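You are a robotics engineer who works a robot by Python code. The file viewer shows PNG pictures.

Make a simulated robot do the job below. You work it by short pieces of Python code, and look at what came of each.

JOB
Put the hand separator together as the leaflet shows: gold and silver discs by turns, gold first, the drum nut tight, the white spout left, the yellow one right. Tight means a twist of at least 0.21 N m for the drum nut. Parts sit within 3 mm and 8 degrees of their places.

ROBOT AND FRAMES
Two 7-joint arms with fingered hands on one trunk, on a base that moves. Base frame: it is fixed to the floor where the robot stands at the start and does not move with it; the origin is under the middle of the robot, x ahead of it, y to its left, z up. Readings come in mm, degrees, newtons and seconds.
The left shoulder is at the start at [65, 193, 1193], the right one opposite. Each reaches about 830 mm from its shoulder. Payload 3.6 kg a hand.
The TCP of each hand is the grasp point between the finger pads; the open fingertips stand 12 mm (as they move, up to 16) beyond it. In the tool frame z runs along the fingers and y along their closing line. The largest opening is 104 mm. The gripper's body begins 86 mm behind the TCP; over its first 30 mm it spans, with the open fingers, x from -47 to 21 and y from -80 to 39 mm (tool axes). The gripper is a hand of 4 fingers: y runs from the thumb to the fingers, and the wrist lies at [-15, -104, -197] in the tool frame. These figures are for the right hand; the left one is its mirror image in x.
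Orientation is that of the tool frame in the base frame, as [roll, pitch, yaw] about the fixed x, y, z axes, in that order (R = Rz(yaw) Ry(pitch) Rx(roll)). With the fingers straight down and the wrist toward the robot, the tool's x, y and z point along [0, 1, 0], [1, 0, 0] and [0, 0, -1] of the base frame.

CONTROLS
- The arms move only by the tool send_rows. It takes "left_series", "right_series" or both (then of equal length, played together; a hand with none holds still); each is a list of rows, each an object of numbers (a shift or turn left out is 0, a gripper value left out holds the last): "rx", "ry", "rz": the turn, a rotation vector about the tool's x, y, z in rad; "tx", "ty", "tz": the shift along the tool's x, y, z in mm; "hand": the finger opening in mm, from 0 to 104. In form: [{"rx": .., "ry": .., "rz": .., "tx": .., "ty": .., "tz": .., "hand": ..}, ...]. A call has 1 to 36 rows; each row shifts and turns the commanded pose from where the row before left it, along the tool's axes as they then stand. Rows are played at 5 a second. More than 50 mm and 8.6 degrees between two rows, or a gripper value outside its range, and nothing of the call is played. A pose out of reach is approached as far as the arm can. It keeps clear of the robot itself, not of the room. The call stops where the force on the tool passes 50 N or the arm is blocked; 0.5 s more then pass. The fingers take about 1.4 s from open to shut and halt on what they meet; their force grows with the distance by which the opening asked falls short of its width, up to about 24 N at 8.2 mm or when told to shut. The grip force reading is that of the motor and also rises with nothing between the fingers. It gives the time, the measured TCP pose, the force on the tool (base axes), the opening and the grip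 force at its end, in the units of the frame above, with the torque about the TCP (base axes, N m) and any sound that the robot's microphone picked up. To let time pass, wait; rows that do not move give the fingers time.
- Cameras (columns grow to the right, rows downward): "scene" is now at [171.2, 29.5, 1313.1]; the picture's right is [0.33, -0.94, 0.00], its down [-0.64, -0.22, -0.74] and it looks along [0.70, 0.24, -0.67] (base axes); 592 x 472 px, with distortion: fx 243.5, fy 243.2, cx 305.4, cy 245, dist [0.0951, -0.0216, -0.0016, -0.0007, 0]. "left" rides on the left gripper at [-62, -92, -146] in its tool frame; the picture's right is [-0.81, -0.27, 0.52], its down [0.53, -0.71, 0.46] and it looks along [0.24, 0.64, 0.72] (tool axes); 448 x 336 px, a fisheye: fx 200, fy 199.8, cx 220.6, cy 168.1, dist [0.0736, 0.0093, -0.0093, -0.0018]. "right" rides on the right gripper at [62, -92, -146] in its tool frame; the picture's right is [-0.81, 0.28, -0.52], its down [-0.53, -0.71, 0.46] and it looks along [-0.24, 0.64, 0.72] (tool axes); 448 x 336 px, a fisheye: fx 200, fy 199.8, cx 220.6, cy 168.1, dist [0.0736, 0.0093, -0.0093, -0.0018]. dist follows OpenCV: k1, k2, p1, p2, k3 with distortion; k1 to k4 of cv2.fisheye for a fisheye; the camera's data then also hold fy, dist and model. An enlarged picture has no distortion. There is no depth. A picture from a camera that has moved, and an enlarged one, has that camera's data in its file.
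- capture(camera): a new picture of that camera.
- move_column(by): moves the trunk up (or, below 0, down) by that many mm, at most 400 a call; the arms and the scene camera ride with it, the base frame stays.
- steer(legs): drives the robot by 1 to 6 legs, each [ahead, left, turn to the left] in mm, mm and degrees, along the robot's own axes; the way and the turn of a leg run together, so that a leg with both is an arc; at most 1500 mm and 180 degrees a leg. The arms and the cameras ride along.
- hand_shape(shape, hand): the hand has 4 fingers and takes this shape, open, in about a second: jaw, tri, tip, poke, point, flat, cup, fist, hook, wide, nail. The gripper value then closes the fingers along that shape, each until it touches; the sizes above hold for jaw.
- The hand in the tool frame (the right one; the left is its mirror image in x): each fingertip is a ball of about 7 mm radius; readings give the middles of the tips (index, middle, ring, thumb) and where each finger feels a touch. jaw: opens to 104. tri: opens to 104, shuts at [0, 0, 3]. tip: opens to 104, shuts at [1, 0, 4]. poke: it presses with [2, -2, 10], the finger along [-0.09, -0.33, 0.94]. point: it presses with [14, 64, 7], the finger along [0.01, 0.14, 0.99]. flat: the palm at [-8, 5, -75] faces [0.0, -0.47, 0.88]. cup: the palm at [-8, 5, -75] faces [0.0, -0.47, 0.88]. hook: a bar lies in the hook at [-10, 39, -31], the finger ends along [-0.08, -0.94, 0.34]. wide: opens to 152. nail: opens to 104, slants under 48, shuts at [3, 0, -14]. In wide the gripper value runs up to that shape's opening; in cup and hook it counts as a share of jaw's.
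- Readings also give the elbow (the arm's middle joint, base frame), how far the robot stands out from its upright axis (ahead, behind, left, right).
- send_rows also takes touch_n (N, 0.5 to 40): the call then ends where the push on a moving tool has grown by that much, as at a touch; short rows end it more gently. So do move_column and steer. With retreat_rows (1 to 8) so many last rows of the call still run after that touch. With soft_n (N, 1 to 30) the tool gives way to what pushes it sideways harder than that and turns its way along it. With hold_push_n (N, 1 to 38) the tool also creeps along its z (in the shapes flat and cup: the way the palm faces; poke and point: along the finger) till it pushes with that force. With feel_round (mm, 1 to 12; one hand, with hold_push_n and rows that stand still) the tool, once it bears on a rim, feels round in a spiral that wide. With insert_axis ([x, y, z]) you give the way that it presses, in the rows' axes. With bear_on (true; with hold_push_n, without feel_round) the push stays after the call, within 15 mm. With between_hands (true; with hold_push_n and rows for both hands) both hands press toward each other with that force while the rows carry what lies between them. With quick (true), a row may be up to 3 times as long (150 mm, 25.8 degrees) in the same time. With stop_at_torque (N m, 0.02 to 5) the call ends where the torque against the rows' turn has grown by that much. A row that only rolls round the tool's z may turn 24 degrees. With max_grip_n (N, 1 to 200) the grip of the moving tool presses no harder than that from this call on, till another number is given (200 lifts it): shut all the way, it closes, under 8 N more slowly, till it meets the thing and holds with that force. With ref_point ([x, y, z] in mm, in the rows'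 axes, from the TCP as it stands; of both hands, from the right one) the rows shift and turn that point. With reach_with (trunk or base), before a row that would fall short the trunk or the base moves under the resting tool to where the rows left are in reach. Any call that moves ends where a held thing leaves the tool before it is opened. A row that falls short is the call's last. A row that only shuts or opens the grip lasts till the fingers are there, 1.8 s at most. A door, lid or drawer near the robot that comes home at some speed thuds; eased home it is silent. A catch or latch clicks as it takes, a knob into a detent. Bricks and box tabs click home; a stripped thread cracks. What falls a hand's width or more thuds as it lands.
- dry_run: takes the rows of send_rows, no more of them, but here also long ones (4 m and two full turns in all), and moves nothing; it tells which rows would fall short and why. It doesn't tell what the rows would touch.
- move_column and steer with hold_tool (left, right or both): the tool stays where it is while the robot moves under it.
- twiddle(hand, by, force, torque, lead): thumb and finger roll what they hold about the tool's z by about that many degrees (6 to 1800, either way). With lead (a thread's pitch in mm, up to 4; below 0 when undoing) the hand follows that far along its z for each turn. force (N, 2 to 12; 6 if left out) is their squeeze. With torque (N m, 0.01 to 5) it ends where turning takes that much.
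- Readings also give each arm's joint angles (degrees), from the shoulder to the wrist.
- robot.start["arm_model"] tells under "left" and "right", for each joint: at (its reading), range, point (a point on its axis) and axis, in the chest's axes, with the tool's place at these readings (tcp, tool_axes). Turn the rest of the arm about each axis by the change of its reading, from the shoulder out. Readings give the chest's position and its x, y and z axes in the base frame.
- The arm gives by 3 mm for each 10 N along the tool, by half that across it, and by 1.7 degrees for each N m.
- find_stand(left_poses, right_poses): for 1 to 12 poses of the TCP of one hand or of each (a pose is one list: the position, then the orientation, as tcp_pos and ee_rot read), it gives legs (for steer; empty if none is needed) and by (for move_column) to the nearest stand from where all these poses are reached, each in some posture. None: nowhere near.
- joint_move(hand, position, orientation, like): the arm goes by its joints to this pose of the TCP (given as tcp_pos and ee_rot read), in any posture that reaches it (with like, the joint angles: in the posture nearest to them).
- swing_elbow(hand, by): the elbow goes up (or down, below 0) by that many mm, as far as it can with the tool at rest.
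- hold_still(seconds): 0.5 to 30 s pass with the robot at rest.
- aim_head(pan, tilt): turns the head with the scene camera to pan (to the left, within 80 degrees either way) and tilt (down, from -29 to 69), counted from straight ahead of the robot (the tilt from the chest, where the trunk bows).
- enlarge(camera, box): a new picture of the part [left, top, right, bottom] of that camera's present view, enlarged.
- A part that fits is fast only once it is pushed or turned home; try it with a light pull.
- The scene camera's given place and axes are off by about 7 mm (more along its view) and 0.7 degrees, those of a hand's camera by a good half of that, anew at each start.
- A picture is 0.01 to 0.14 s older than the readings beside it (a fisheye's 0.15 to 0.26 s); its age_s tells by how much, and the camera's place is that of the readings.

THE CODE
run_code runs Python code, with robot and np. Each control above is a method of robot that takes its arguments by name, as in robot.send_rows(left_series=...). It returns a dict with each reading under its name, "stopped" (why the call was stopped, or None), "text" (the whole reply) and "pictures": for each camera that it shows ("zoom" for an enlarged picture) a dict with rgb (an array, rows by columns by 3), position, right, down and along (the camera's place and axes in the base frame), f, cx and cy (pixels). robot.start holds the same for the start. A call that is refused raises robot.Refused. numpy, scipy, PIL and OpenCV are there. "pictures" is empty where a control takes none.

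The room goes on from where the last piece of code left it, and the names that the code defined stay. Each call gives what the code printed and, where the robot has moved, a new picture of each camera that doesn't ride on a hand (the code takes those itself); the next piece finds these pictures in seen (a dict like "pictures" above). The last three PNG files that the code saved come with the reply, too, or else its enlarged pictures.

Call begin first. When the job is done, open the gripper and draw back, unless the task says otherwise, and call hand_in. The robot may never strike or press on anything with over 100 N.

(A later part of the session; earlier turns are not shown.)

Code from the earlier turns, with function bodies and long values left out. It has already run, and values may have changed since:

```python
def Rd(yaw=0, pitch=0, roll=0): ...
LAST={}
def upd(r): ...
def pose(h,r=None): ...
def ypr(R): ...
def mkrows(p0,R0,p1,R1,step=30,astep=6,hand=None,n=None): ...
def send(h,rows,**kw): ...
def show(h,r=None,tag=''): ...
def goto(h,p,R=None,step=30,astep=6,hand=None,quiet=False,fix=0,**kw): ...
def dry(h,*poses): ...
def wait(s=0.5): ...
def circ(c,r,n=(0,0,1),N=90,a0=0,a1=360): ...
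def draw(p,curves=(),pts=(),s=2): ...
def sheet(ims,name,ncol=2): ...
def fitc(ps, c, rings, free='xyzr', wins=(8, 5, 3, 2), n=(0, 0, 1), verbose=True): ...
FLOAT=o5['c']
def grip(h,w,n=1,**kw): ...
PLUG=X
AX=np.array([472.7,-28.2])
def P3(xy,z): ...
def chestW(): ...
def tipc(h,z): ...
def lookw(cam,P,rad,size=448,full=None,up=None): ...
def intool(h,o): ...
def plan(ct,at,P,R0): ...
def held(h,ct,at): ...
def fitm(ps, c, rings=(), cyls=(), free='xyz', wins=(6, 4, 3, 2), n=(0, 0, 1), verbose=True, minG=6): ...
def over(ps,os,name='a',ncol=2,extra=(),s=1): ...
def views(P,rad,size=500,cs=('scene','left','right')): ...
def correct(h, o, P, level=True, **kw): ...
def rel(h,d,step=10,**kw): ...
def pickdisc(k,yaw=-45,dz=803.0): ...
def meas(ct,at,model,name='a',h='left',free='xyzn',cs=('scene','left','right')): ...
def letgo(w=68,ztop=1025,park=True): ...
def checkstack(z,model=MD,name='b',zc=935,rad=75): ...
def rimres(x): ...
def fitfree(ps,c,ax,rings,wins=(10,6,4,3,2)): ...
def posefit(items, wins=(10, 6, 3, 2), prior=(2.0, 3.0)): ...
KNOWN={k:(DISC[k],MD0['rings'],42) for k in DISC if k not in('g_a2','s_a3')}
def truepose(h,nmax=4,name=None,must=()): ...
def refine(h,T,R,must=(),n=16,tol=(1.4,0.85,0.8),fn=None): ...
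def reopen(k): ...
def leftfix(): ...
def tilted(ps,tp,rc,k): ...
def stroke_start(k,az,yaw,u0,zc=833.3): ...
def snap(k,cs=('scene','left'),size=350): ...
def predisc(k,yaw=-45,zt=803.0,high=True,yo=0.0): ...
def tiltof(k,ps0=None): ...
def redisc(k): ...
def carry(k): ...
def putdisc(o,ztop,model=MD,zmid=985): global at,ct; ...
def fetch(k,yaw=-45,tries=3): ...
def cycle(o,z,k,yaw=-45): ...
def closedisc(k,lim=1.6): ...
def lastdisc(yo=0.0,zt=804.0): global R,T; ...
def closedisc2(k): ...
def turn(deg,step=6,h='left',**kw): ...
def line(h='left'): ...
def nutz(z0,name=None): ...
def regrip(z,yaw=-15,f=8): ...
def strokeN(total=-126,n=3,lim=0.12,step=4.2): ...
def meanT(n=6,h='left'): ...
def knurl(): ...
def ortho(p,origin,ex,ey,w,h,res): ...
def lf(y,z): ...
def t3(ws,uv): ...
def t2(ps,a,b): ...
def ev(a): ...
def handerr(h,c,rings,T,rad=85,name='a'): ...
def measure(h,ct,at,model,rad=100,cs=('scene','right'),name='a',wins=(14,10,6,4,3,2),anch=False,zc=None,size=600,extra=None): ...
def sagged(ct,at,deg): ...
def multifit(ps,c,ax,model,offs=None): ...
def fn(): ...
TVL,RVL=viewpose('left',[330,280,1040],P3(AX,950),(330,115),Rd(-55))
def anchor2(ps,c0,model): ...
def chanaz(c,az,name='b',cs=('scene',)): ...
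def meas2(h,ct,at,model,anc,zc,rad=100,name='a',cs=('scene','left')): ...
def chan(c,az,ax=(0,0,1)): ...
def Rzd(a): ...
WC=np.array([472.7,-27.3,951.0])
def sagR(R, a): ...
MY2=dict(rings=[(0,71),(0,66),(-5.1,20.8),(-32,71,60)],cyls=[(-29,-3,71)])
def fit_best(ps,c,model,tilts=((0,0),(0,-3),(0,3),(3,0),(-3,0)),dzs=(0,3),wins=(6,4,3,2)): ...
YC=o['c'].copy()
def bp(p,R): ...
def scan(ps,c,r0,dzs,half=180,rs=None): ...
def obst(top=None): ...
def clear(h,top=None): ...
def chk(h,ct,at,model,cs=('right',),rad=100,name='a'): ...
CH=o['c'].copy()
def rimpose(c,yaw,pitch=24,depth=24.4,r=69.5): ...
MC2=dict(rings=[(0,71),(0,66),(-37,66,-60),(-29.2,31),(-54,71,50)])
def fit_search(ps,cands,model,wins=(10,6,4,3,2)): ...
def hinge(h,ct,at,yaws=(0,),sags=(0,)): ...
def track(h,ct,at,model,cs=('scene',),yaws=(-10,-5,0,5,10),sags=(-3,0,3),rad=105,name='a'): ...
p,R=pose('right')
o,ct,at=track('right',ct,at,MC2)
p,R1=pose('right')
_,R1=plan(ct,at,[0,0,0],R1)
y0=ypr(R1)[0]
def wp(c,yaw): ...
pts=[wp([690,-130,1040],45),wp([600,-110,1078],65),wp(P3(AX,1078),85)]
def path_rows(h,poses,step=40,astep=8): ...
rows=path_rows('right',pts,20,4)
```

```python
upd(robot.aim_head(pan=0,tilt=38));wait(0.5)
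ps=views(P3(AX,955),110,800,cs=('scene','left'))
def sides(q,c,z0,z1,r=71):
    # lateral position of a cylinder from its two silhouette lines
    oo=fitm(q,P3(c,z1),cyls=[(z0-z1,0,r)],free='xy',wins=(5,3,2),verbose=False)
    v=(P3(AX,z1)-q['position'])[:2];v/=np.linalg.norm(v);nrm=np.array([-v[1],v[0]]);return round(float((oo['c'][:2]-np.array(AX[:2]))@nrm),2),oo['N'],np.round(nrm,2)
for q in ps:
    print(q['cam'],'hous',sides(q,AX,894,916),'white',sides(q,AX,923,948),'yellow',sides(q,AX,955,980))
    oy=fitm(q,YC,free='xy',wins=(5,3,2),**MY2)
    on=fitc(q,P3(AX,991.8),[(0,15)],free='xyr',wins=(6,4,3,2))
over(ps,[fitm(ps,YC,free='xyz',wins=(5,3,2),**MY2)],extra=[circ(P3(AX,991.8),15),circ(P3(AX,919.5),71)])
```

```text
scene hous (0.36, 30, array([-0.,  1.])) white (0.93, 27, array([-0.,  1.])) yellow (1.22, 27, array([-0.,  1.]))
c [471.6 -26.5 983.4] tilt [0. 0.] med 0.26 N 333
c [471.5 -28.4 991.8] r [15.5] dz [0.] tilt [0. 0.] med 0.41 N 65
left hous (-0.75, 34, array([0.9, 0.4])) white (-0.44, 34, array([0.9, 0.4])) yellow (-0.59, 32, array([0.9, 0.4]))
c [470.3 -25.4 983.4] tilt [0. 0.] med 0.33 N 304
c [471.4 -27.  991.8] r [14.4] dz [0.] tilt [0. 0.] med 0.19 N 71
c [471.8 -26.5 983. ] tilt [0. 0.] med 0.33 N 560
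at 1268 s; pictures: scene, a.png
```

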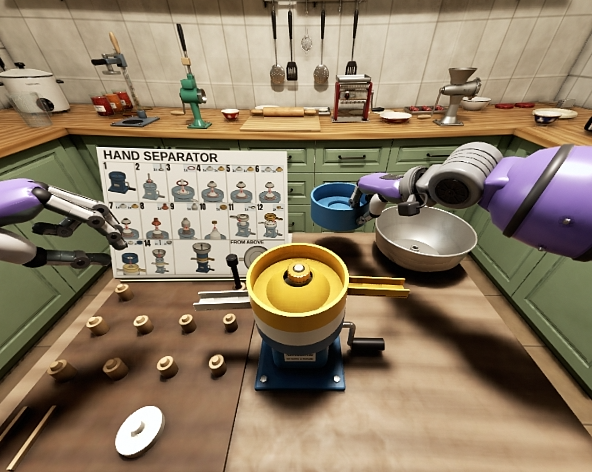

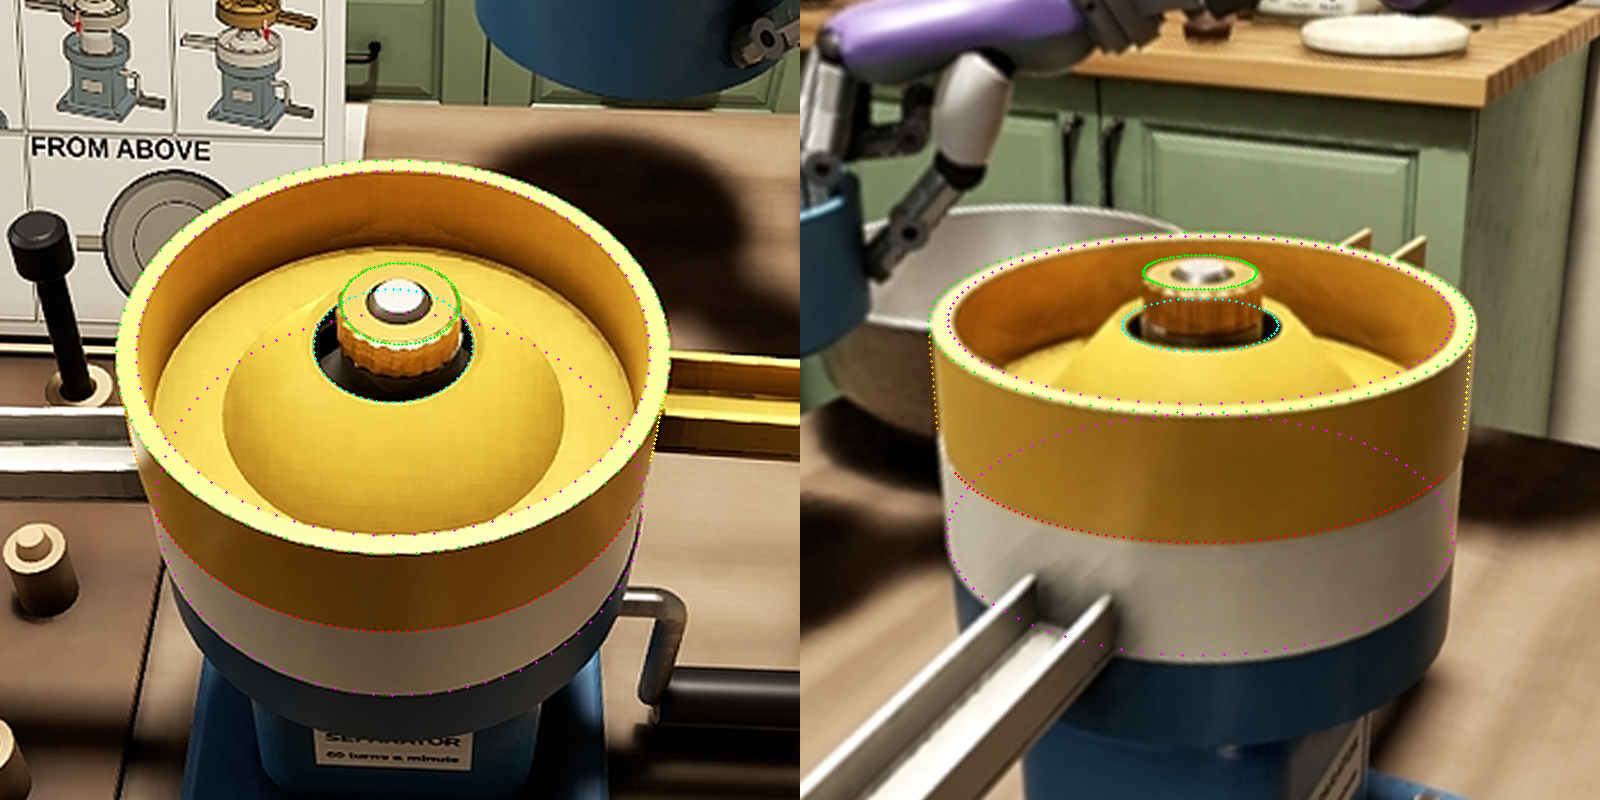

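```python
YC=np.array([472.3,-26.8,983.3]);MYA=dict(rings=[(0,71,70),(-32.3,71,60)],cyls=[(-29,-3,71)])
r=send('right',rows);show('right');wait(0.5)
MC3=dict(rings=[(0,71),(0,66),(-54,71,55)],cyls=[(-50,-4,71)])
def place_meas(h,ct,at,model,anc,zc,rad=110,cs=('scene','left'),yaws=(-4,0,4),sags=(0,),name='a'):
    ps=anchor2(views(P3(AX,zc),rad,700,cs=cs),*anc)
    o=fit_search(ps,hinge(h,ct,at,yaws,sags),model,wins=(10,6,4,3,2));o['ps']=ps
    oa=fitm(ps,anc[0],free='xyz',wins=(2,),verbose=False,**anc[1]);over(ps,[o,oa],name)
    a,b=intool(h,o);print('tool',a,np.degrees(np.arcsin(b[:2])));return o,a,b
o,ct,at=place_meas('right',ct,at,MC3,(YC,MYA),1015,rad=120)
```

```text
[right] t=1272.2 p=[ 465.9  -94.7 1052.3] ypr=[85.2 20.6  0.9] F=[ 0.  -0.4 -1.3] T=[-0.1, 0.03, -0.01] gap=0.7 gf=14.3 stop=None
    > right_touch: [[8.6, 1.6, 2.0], [-8.2, 1.2, 2.1], -, [0.5, -3.1, 4.1]]
    > right joints allow a turn about the tool's z of: [200.0, -160.0]
    > stops so far: 1
anchor [([-0.3, 0.3, -0.3], 187), ([-0.7, -0.2, -0.7], 169)]
c [ 473.6  -28.2 1077.4] tilt [0.1 0.4] med 0.26 N 484
tool [-2.8 73.3 -0. ] [ 0.7 21. ]
at 1273 s; pictures: scene, a.png
```

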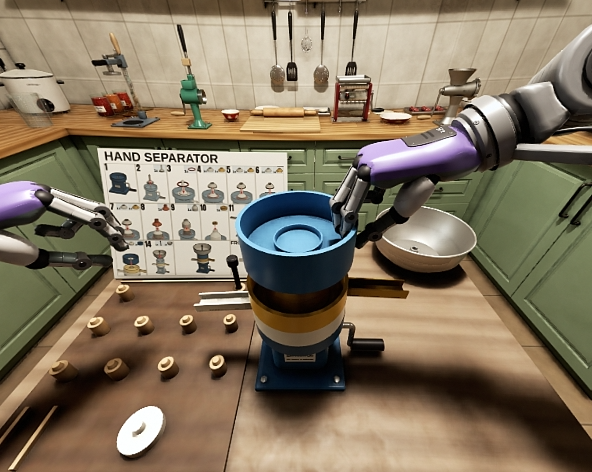

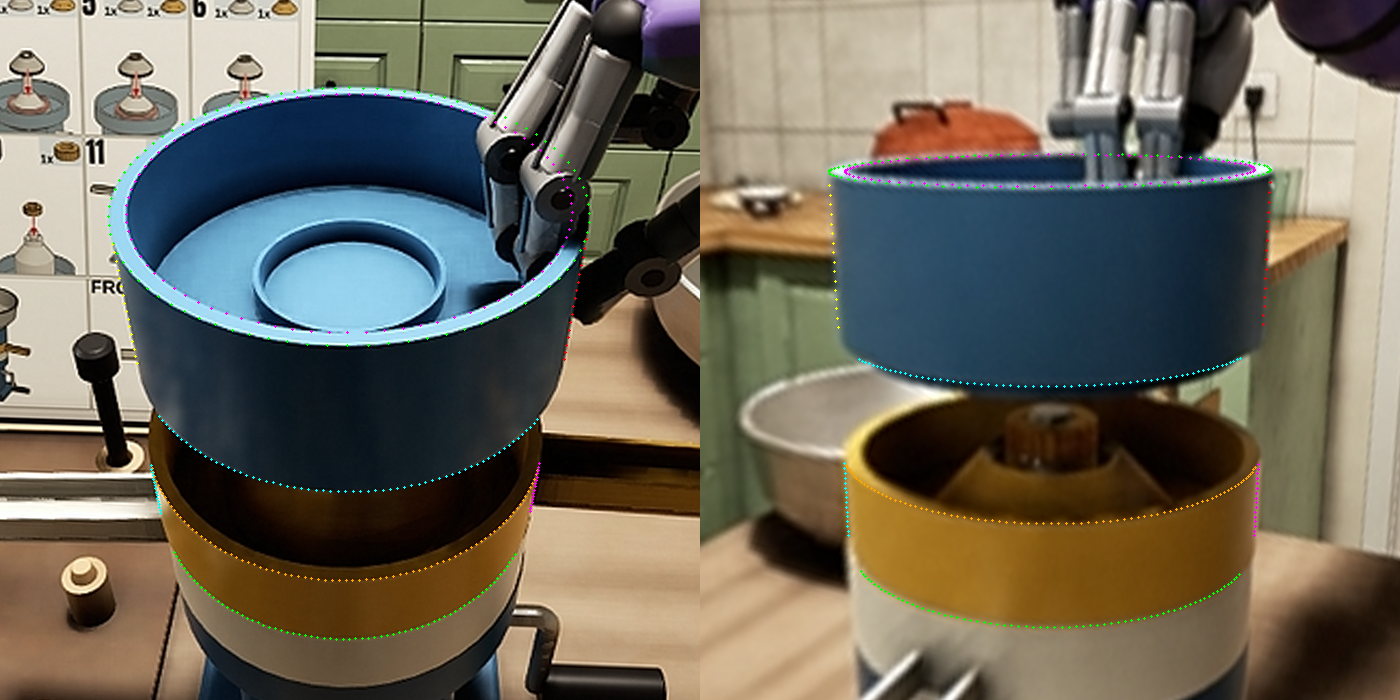

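```python
tgt=np.array([472.5,-27.7,1047.0])
rel('right',(tgt-o['c'])*[0.8,0.8,1],step=6,touch_n=3);wait(0.5)
o,ct,at=place_meas('right',ct,at,MC3,(YC,MYA),1000)
print('spigot',o['c']-59*o['ax'])
```

```text
[right] t=1274.3 p=[ 463.   -94.8 1020.8] ypr=[85.2 20.6  1. ] F=[ 0.7 -0.5 -1.5] T=[-0.04, -0.0, 0.01] gap=1.0 gf=13.4 stop=None
    > right_touch: [[9.6, 1.6, 2.6], [-8.3, 2.4, 2.5], -, [1.4, -2.1, 3.8]]
    > right joints allow a turn about the tool's z of: [200.0, -160.0]
    > stops so far: 1
anchor [([-0.3, 0.2, -0.3], 185), ([-1.1, -0.3, -0.8], 182)]
c [ 471.5  -26.8 1046.7] tilt [0.1 0.5] med 0.26 N 508
tool [-2.7 73.1 -0. ] [ 0.8 21.1]
spigot [471.4 -27.4 987.7]
at 1275 s; pictures: scene, a.png
```

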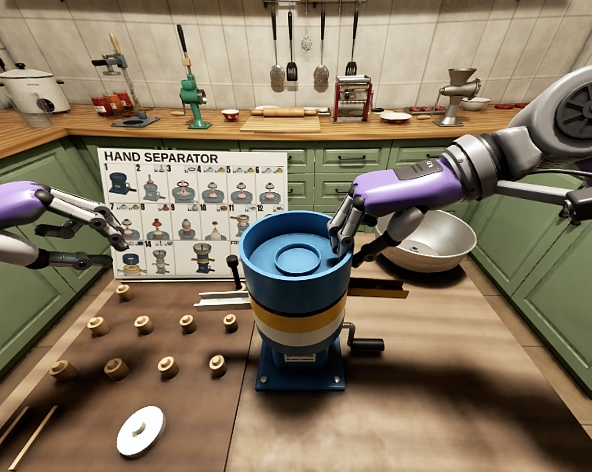

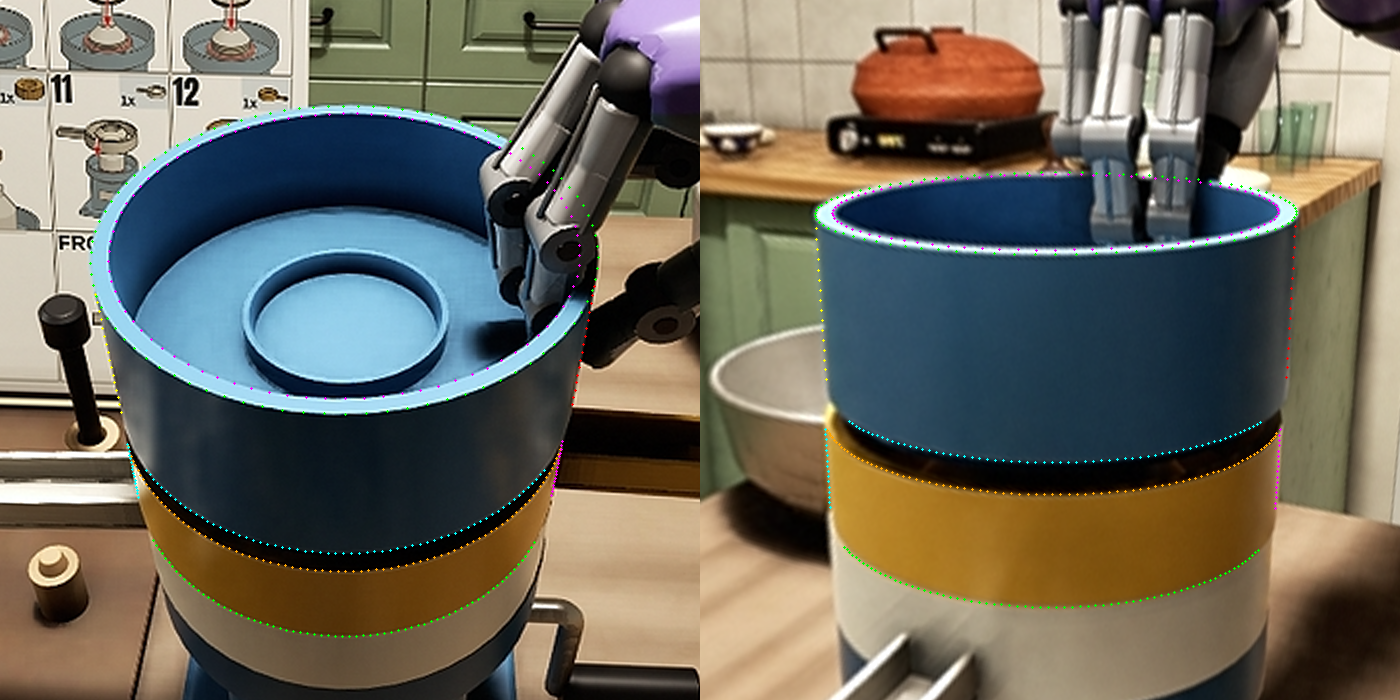

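```python
rel('right',[1.0,-0.4,-9.6],step=2.5,touch_n=2.5);wait(0.5);show('right')
o,ct,at=place_meas('right',ct,at,MC3,(YC,dict(rings=[(-32.3,71,60)],cyls=[(-29,-3,71)])),1000)
print('spigot',o['c']-59*o['ax'])
```

```text
[right] t=1275.9 p=[ 464.1  -95.2 1011.3] ypr=[85.2 20.6  0.9] F=[-0.1 -0.8 -1.9] T=[-0.08, -0.01, -0.01] gap=1.0 gf=14.2 stop=None
    > right_touch: [[9.4, 2.1, 2.0], [-8.3, 2.1, 2.3], -, [1.1, -2.8, 3.8]]
    > right joints allow a turn about the tool's z of: [210.0, -160.0]
    > stops so far: 1
[right] t=1276.4 p=[ 464.1  -95.3 1011.3] ypr=[85.2 20.6  0.9] F=[-0.4  0.4 -0.6] T=[-0.1, 0.02, 0.01] gap=1.0 gf=14.1 stop=None
    > left_mean force: [0.06, -0.11, 0.1]
    > right_mean force: [-0.25, 0.22, -0.93]
    > right_touch: [[8.5, 1.8, 2.4], [-6.8, 1.8, 1.3], -, [1.4, -2.7, 4.0]]
    > stops so far: 1
anchor [([-0.2, -0.3, -0.2], 102), ([-1.4, -0.4, -0.8], 105)]
c [ 471.7  -27.2 1037.6] tilt [0.1 0.2] med 0.29 N 511
tool [-1.9 73.4 -0.6] [ 0.7 20.8]
spigot [471.6 -27.4 978.6]
at 1276 s; pictures: scene, a.png
```

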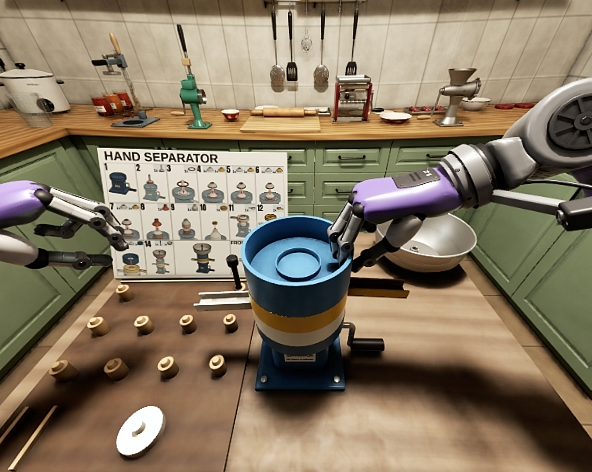

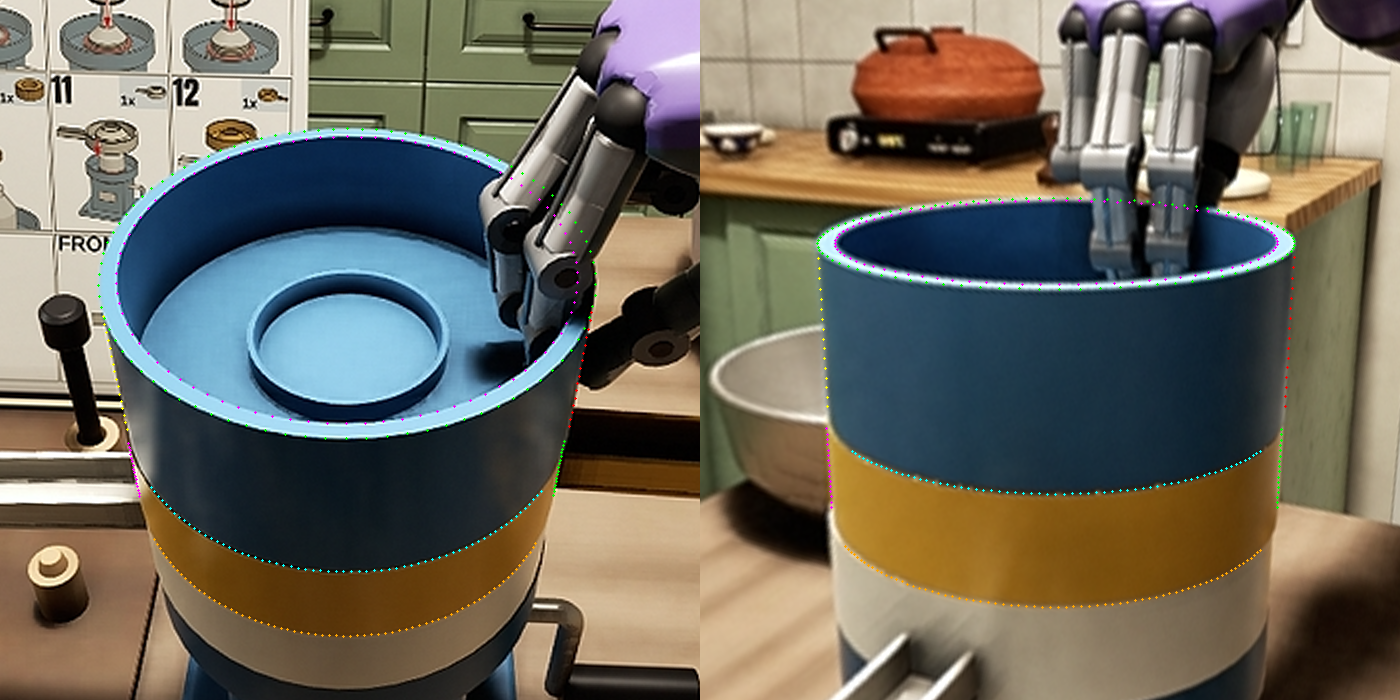

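```python
MYB=dict(rings=[(-32.3,71,60)],cyls=[(-29,-3,71)])
MH=dict(rings=[(0,71,60)],cyls=[(-25,-3,71)]);HC=P3(AX,919.3)
def stack(cs=('scene','left'),rad=125,zc=975,name='a',extra_parts=()):
    ps=anchor2(views(P3(AX,zc),rad,800,cs=cs),HC,MH);out={};os_=[]
    for nm,c,m in (('white',WC,dict(rings=[(0,71,60)],cyls=[(-29,-3,71)])),('yellow',YC,dict(rings=[(0,71,60)],cyls=[(-29,-3,71)])),('cham',P3(AX,1037.4),dict(rings=[(0,71),(0,66)],cyls=[(-50,-4,71)])))+tuple(extra_parts):
        oo=fitm(ps,c,free='xyz',wins=(6,4,3,2),verbose=False,**m);out[nm]=oo;os_.append(oo)
        print(nm,'off',oo['c'][:2]-np.array(AX[:2]),'z %.1f'%oo['c'][2],oo['N'],'%.2f'%oo['med'])
    over(ps,os_,name);out['ps']=ps;return out
st=stack()
rel('right',[1.2,-0.9,-0.7],step=2.5,touch_n=2.5);wait(0.5);show('right')
st=stack()
```

```text
anchor [([0.1, 1.0, 0.2], 99), ([-0.8, 0.3, -1.7], 84)]
white off [-1.8 -0. ] z 952.2 177 0.22
yellow off [-2.  0.] z 984.3 197 0.42
cham off [-1.5 -0.3] z 1037.7 364 0.44
[right] t=1277.0 p=[ 466.2  -96.5 1011.2] ypr=[85.2 20.6  1. ] F=[0.8 0.1 0.5] T=[-0.08, -0.02, 0.06] gap=1.0 gf=14.0 stop=None
    > right_touch: [[10.0, 1.8, 2.0], [-8.4, 2.3, 1.8], -, [1.1, -2.7, 4.0]]
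    > right joints allow a turn about the tool's z of: [210.0, -160.0]
    > stops so far: 1
[right] t=1277.5 p=[ 466.2  -96.8 1011.2] ypr=[85.2 20.6  0.9] F=[ 0.7  0.9 -0.4] T=[-0.06, 0.02, 0.0] gap=1.0 gf=14.3 stop=None
    > left_mean force: [-0.56, 0.04, -0.12]
    > right_mean force: [-0.22, 0.04, 0.15]
    > right_touch: [[9.4, 2.7, 2.1], [-7.8, 2.1, 2.0], -, [0.2, -1.8, 3.8]]
    > stops so far: 1
anchor [([0.3, 0.8, 0.3], 99), ([-0.8, 0.3, -1.7], 89)]
white off [-1.5 -0.4] z 952.5 176 0.23
yellow off [-1.6 -0.5] z 984.5 197 0.39
cham off [-0.5 -1. ] z 1037.1 371 0.41
at 1278 s; pictures: scene, a.png
```

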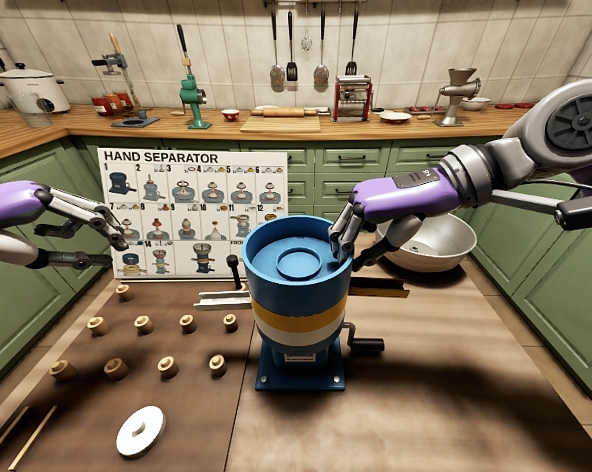

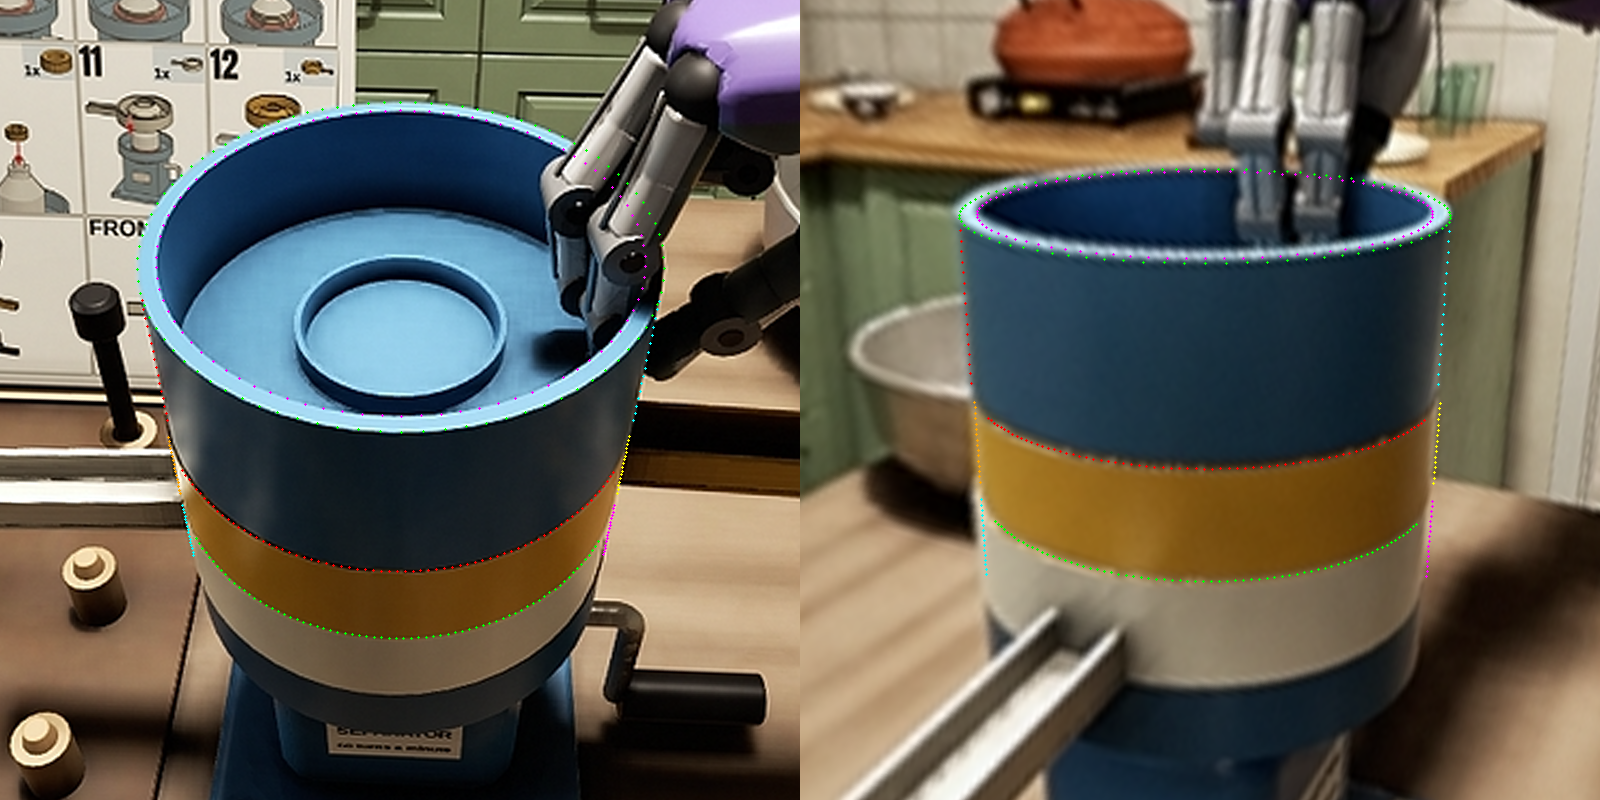

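```python
grip('right',0,n=2,max_grip_n=5);grip('right',14,n=1);grip('right',24,n=1);show('right')
rel('right',[0,0,50],step=8,touch_n=3)
goto('right',[470,-230,1090],Rd(50,0,0));wait(0.5)
st=stack(cs=('scene','left','right'))
```

```text
[right] t=1280.7 p=[ 466.3  -96.9 1011.2] ypr=[85.2 20.7  0.9] F=[0.7 0.2 0.1] T=[0.0, 0.01, -0.05] gap=23.2 gf=0.1 stop=None
    > left_mean force: [-0.26, -0.01, 0.01]
    > right_mean force: [-0.03, -0.12, 0.11]
    > right joints allow a turn about the tool's z of: [210.0, -160.0]
    > stops so far: 1
[right] t=1283.1 p=[ 464.7  -97.  1060.4] ypr=[85.2 20.7  0.9] F=[ 0.9 -0.4  0.6] T=[-0.0, -0.01, -0.03] gap=23.3 gf=0.2 stop=None
    > right joints allow a turn about the tool's z of: [200.0, -160.0]
    > stops so far: 1
[right] t=1285.0 p=[ 471.8 -229.4 1090.6] ypr=[49.8  0.3 -0.1] F=[ 1.1 -0.6  0. ] T=[0.01, -0.04, 0.0] gap=23.3 gf=0.1 stop=None
    > right joints allow a turn about the tool's z of: [140.0, -150.0]
    > stops so far: 1
anchor [([0.4, 0.9, 0.4], 100), ([-0.9, -0.1, -0.7], 86), ([0.4, -0.3, -0.1], 84)]
white off [-0.8 -0.5] z 951.3 239 0.23
yellow off [-0.7 -0.7] z 983.2 300 0.43
cham off [-0.1 -1.1] z 1036.7 587 0.27
at 1285 s; pictures: scene, a.png
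```

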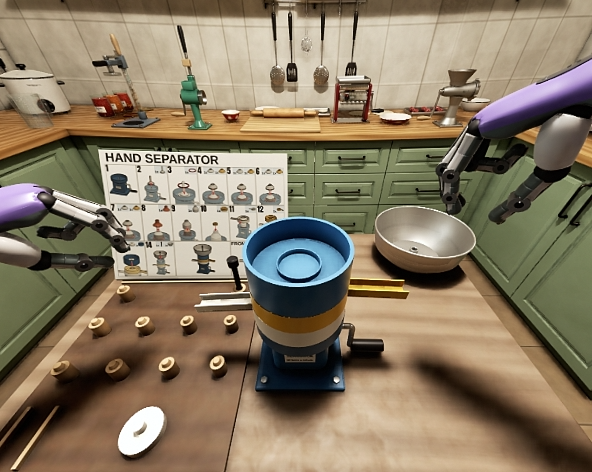

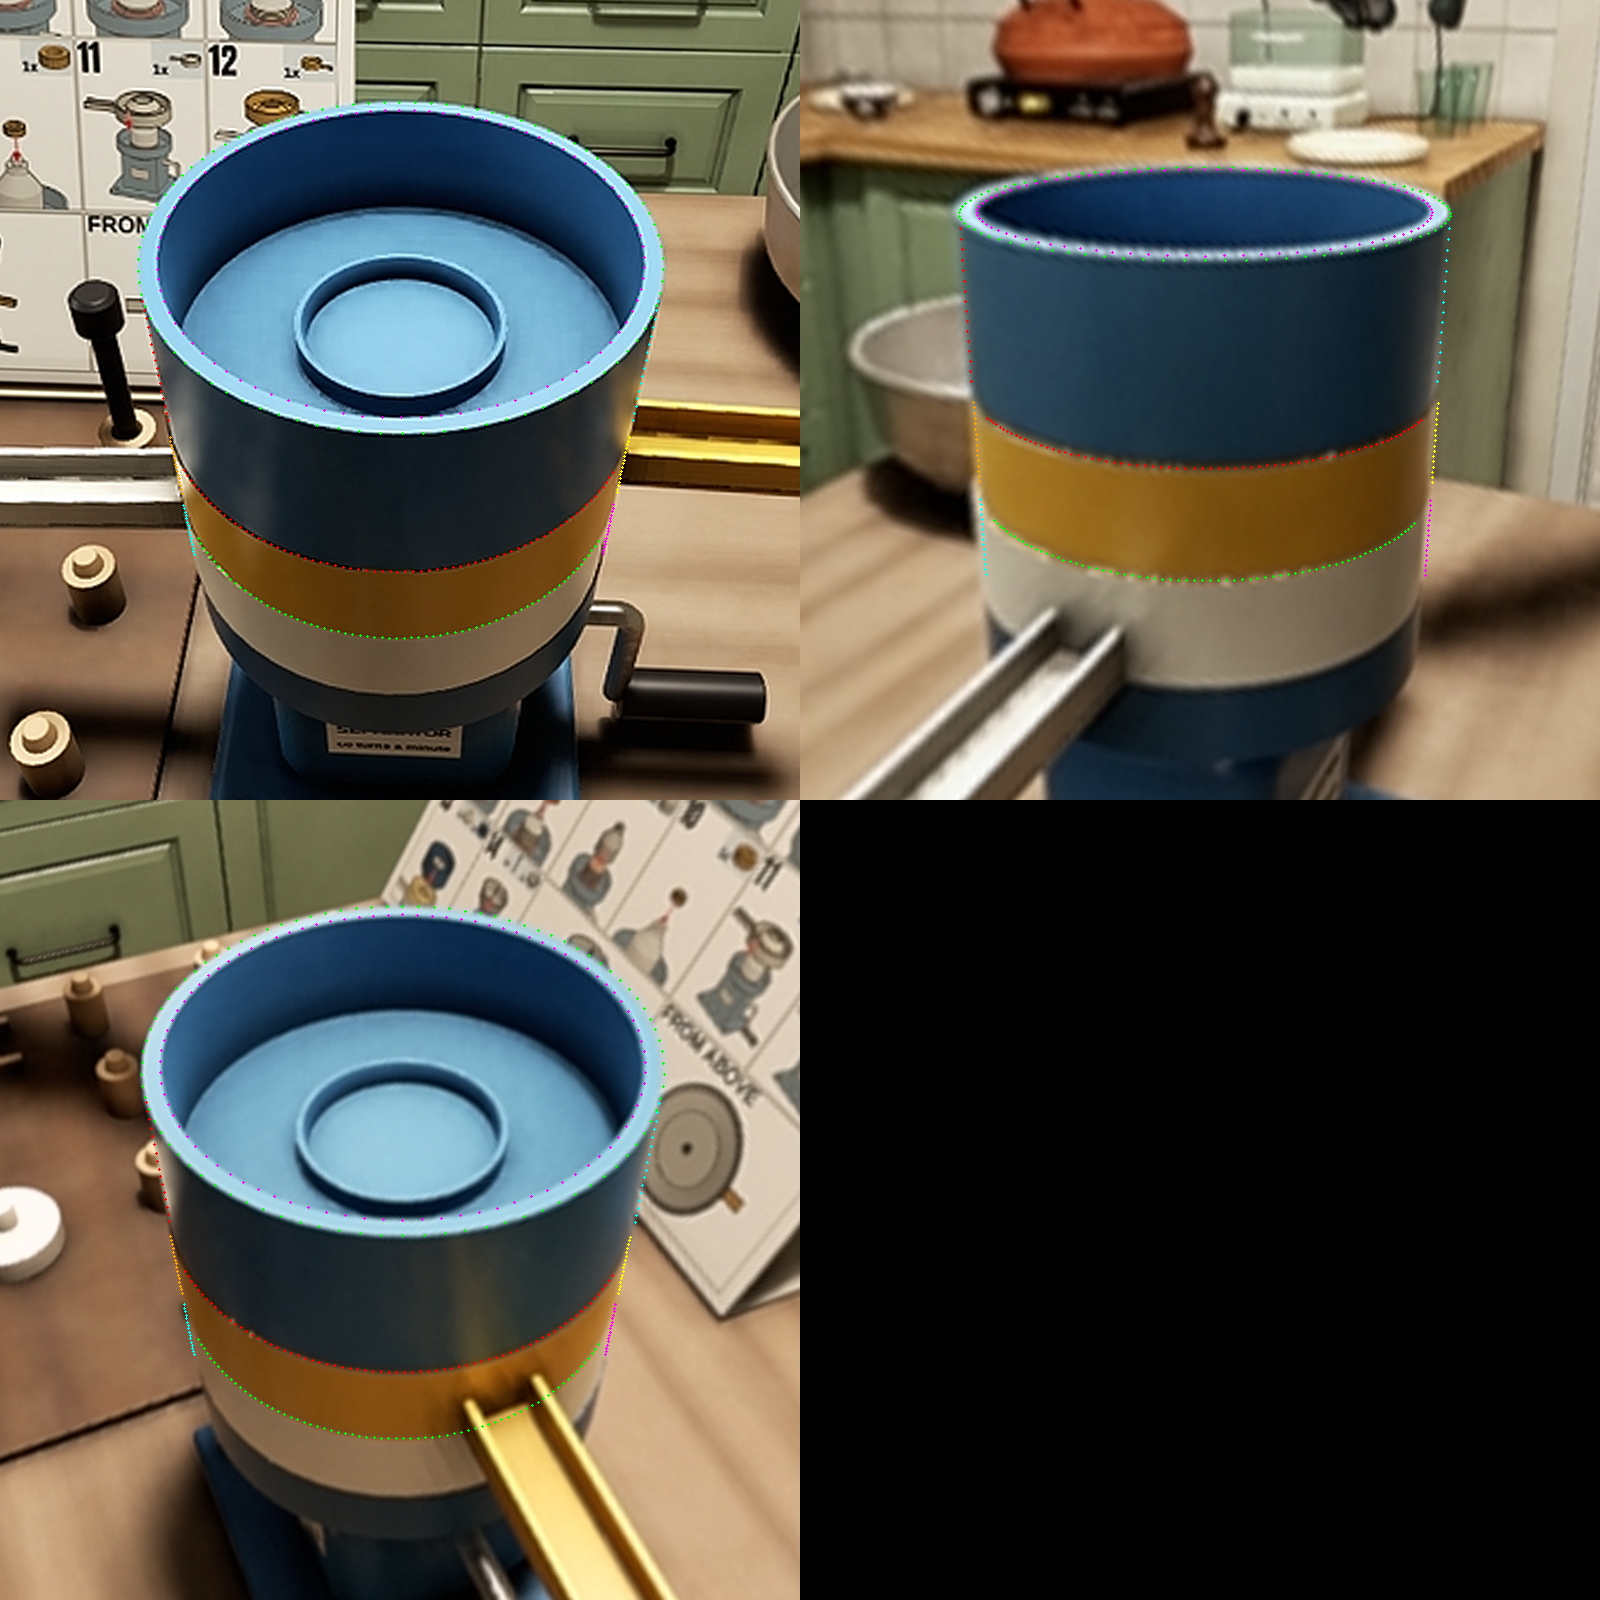

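```python
goto('left',[400,300,1020],Rd(-50,10,0))
upd(robot.aim_head(pan=25,tilt=38));wait(0.5)
def leaf(y,z): return np.array([666+0.577*(z-790),y,z])
ims=[lookw('scene',leaf(405,830),50,700),lookw('scene',leaf(335,830),50,700),lookw('scene',leaf(220,830),70,700),lookw('scene',leaf(80,830),70,700)]
sheet([draw(q,s=1) for q in ims],'a')
print(FLOAT,PLUG,KNOWN['float'])
```

```text
[left] t=1287.0 p=[ 399.7  299.3 1022.7] ypr=[-50.2  10.   -0.2] F=[-0.4  0.1  1. ] T=[-0.01, 0.01, 0.02] gap=10.0 gf=0.0 stop=None
    > left joints allow a turn about the tool's z of: [160.0, -70.0]
    > stops so far: 1
[356.2 196.  802.5] [600.9 110.1 906.5] (array([356.2, 196. , 802.5]), [(0, 27.1)], 40)
at 1289 s; pictures: scene, a.png
```

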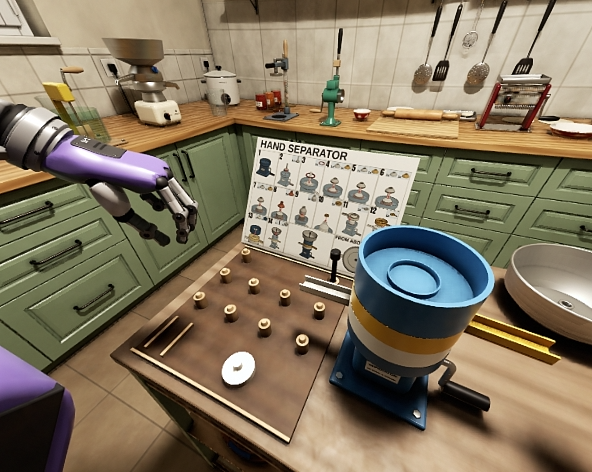

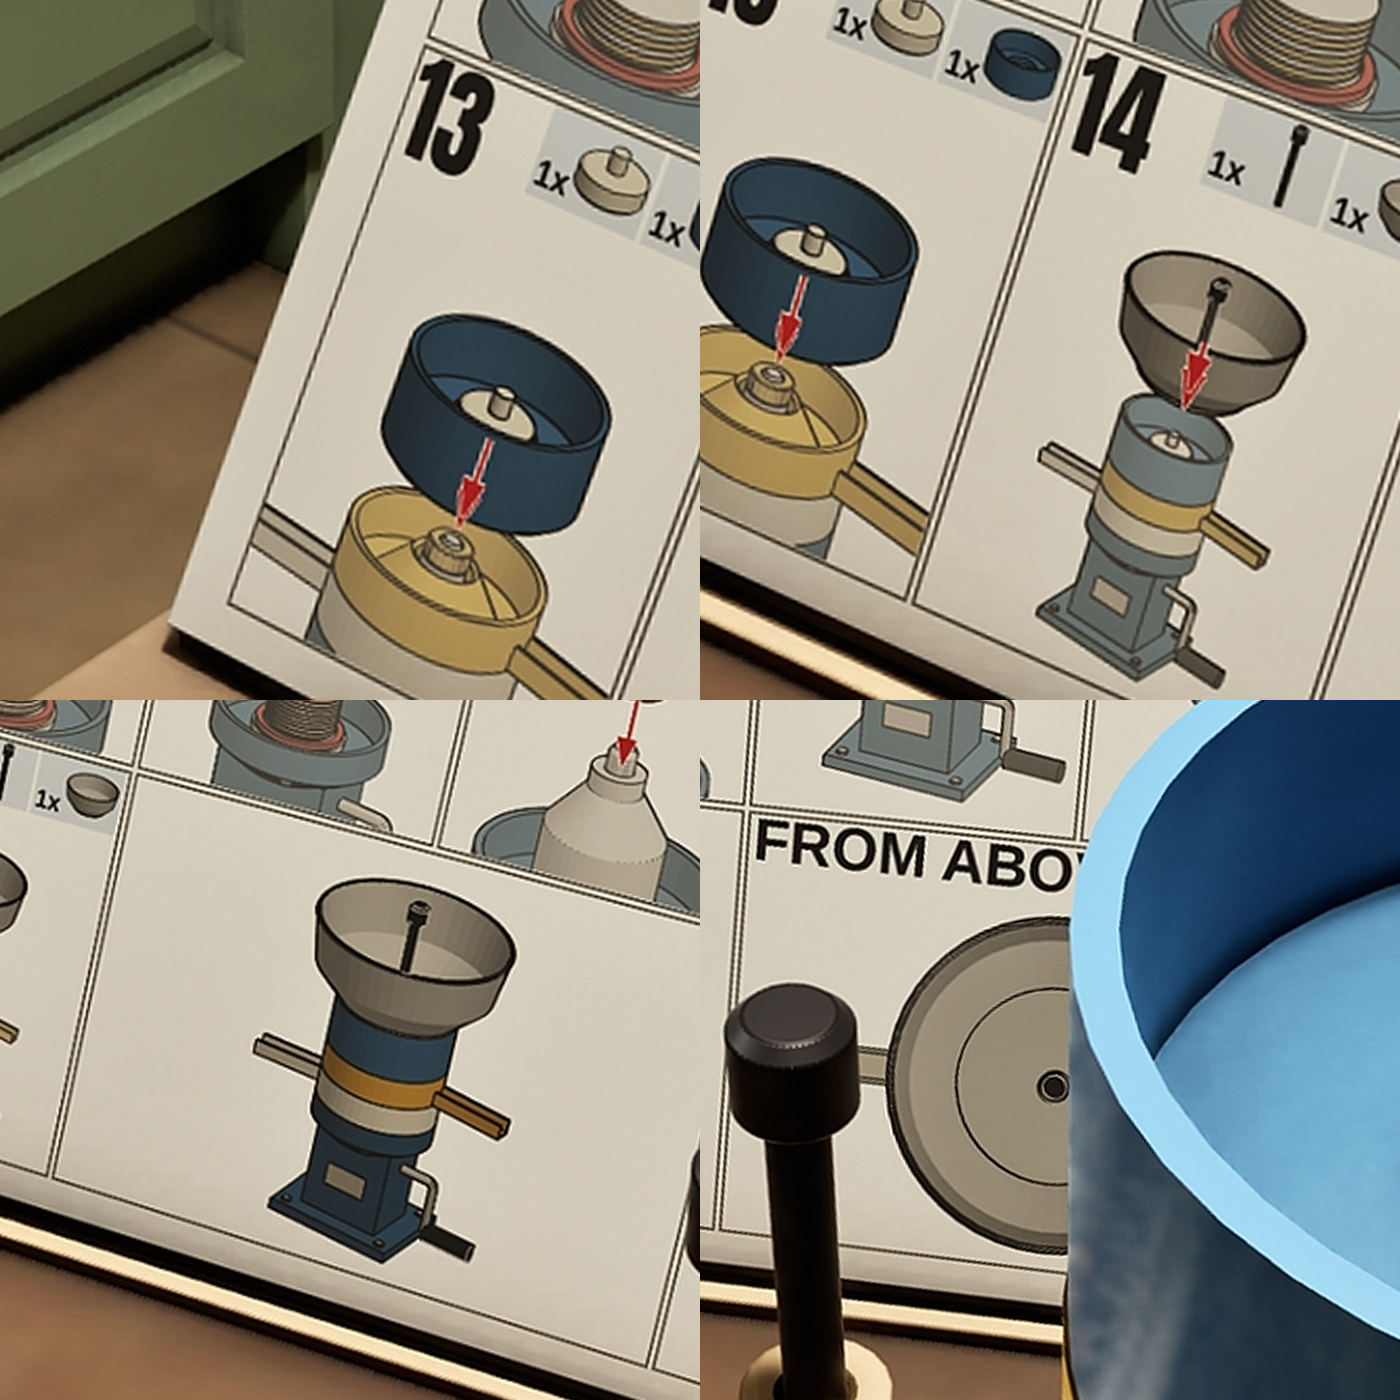

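```python
r=upd(robot.move_column(by=80,hold_tool='both'));print(chestW()[0]);clear('left',(1037,71));clear('right',(1037,71))
upd(robot.aim_head(pan=25,tilt=52))
grip('left',32,max_grip_n=8)
RF=Rd(-50);TF=P3(FLOAT,815.5)
print(dry('left',(TF+[0,0,50],RF),(TF,RF),(P3(FLOAT,1090),RF),(P3(AX,1090),Rd(-55)),(P3(AX,1027),Rd(-55))))
goto('left',TF+[0,0,35],RF);wait(0.5);clear('left',(1037,71))
ps=views(FLOAT+[0,0,15],60,700,cs=('scene','left'))
MF=dict(rings=[(0,27.1),(14.4,6.8)],cyls=[(2,13,6.8),(-12,-1,27.1)])
o=fitm(ps,FLOAT,free='xyz',wins=(8,6,4,3,2),**MF)
for q in ps: fitm(q,FLOAT,free='xy',wins=(8,6,4,3,2),**MF)
over(ps,[o],extra=tipc('left',ps[0]));print(LAST['left_fingertips'])
```

```text
[  73.3  -38.6 1203.3]
elbow [  52.  453. 1115.] wrist [ 325.  414. 1196.] forearm dist 413 cam dist 360 [-13.1, 69.5, 51.5, 120.3, 109.0, -68.8, -36.9]
elbow [ 218. -519. 1211.] wrist [ 415. -318. 1285.] forearm dist 335 cam dist 270 [119.8, 71.3, -76.8, 121.1, 99.2, -66.8, 1.3]
every row is in reach
left fingertips at the last pose, as now bent (base frame): [[726.0, 330.0, 1021.0], [739.0, 342.0, 1022.0], [730.0, 375.0, 1081.0], [700.0, 370.0, 1023.0]]
[left] t=1294.8 p=[355.2 196.8 849. ] ypr=[-49.8  -0.1   0.4] F=[ 0.   0.  -0.7] T=[0.02, -0.03, -0.01] gap=32.1 gf=0.1 stop=None
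    > left joints allow a turn about the tool's z of: [10.0, -10.0]
    > stops so far: 1
elbow [ 126.  463. 1195.] wrist [ 299.  285. 1046.] forearm dist 254 cam dist 244 [-24.7, 93.8, 11.7, 133.5, 58.3, -24.6, 6.3]
c [357.5 196.2 799.5] tilt [0. 0.] med 0.28 N 220
c [356.6 194.9 802.5] tilt [0. 0.] med 0.44 N 144
c [355.1 196.3 802.5] tilt [0. 0.] med 0.43 N 139
[[-9.7, 23.6, 4.3], [7.6, 22.9, 3.8], [24.7, -6.2, -55.1], [0.4, -24.2, 4.0]]
at 1295 s; pictures: scene, a.png
```

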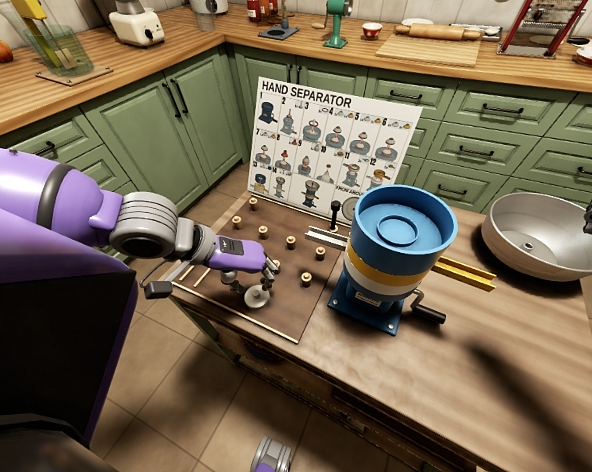

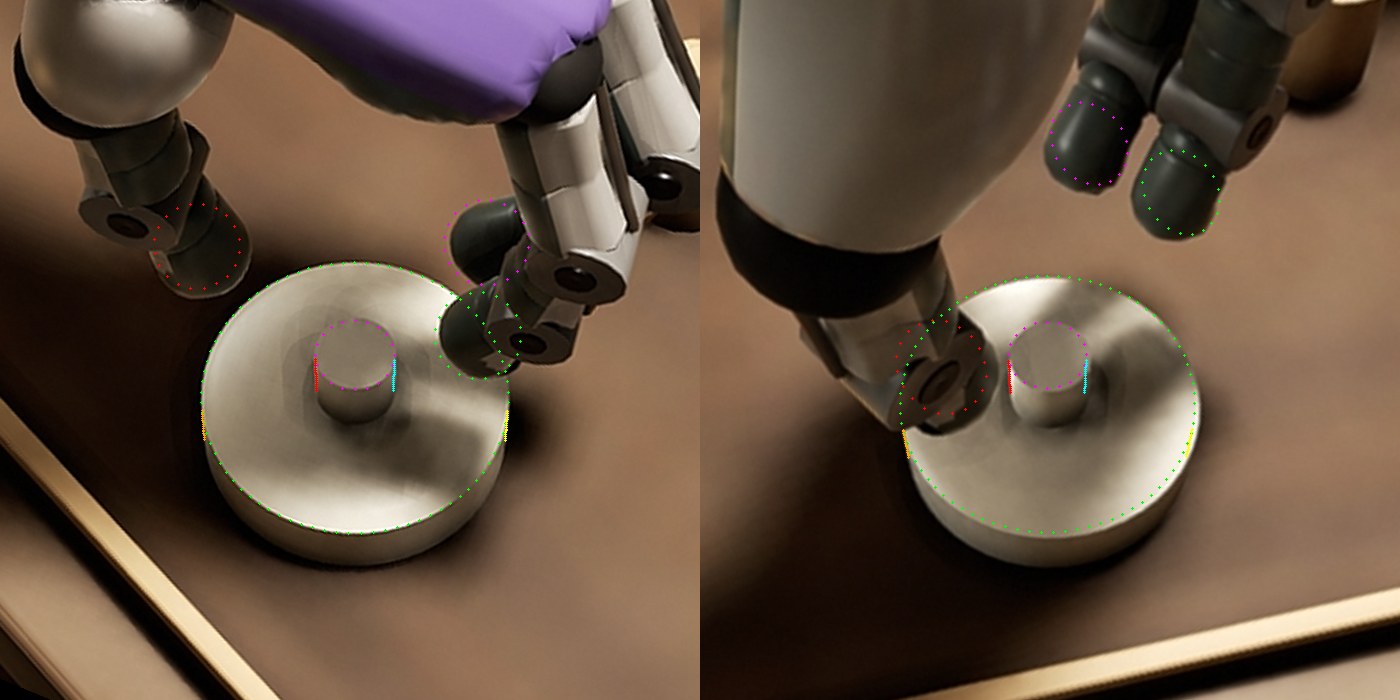

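```python
grip('left',26)
goto('left',[355.6,196.3,813.0],RF,step=4,touch_n=2)
if LAST['stopped']: rel('left',[0,0,1.3])
grip('left',0,n=2,max_grip_n=9);show('left');print(LAST['left_fingertips'])
rel('left',[0,0,5],step=2.5);wait(0.5)
p,R=pose('left')
ps=views(p-[0,0,8],55,700,cs=('scene','left'))
o=fitm(ps,p-[0,0,13],free='xyzn',wins=(14,10,6,4,3,2),**MF);over(ps,[o]);ct,at=intool('left',o);print(ct,np.degrees(at[:2]))
```

```text
[left] t=1299.1 p=[356.2 195.1 817. ] ypr=[-49.7  -0.3  -0. ] F=[-0.9 -0.3 -0.1] T=[-0.01, -0.02, 0.0] gap=27.1 gf=0.1 stop=stopped in row 10 (left hand): the force on the tool changed by as much as was asked; the commanded pose now lies on the row's line, as far along as the tool got
    > left_touch: [[-7.2, 20.9, 12.3], -, -, -]
    > left joints allow a turn about the tool's z of: [280.0, -110.0]
    > stops so far: 1
    > stopped in row 10 (left hand): the force on the tool changed by as much as was asked; the commanded pose now lies on the row's line, as far along as the tool got
[left] t=1299.5 p=[356.6 194.9 817.9] ypr=[-49.7  -0.2   0.1] F=[ 1.4 -0.7  0.4] T=[-0.01, 0.0, 0.0] gap=27.1 gf=0.0 stop=None
    > left joints allow a turn about the tool's z of: [280.0, -110.0]
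    > stops so far: 1
[left] t=1301.5 p=[356.5 194.6 818. ] ypr=[-49.7  -0.3  -0. ] F=[-0.8  0.4  1. ] T=[0.01, -0.01, 0.0] gap=8.0 gf=8.9 stop=None
    > left_mean force: [0.11, -0.17, 0.16]
    > left_touch: [[-5.1, 5.1, 4.2], [5.2, 5.1, 3.0], -, [-1.5, -7.4, 2.4]]
    > right_mean force: [-0.1, -0.08, -0.08]
    > left joints allow a turn about the tool's z of: [280.0, -110.0]
    > stops so far: 1
[[-9.3, 8.8, 3.7], [9.3, 9.2, 4.7], [25.0, -5.6, -63.2], [0.7, -12.5, 2.3]]
[left] t=1302.4 p=[357.6 194.4 823.2] ypr=[-49.7  -0.3  -0. ] F=[-0.2  0.  -0.5] T=[-0.01, 0.02, -0.01] gap=8.0 gf=9.3 stop=None
    > left_touch: [[-4.4, 4.5, 3.5], [5.8, 4.9, 3.4], -, [-1.0, -7.7, 1.9]]
    > left joints allow a turn about the tool's z of: [280.0, -120.0]
    > stops so far: 1
c [358.2 194.7 807.5] tilt [ 1.5 -0.9] med 0.28 N 210
[ 0.7  0.1 15.8] [0.5 1.4]
at 1303 s; pictures: scene, a.png
```

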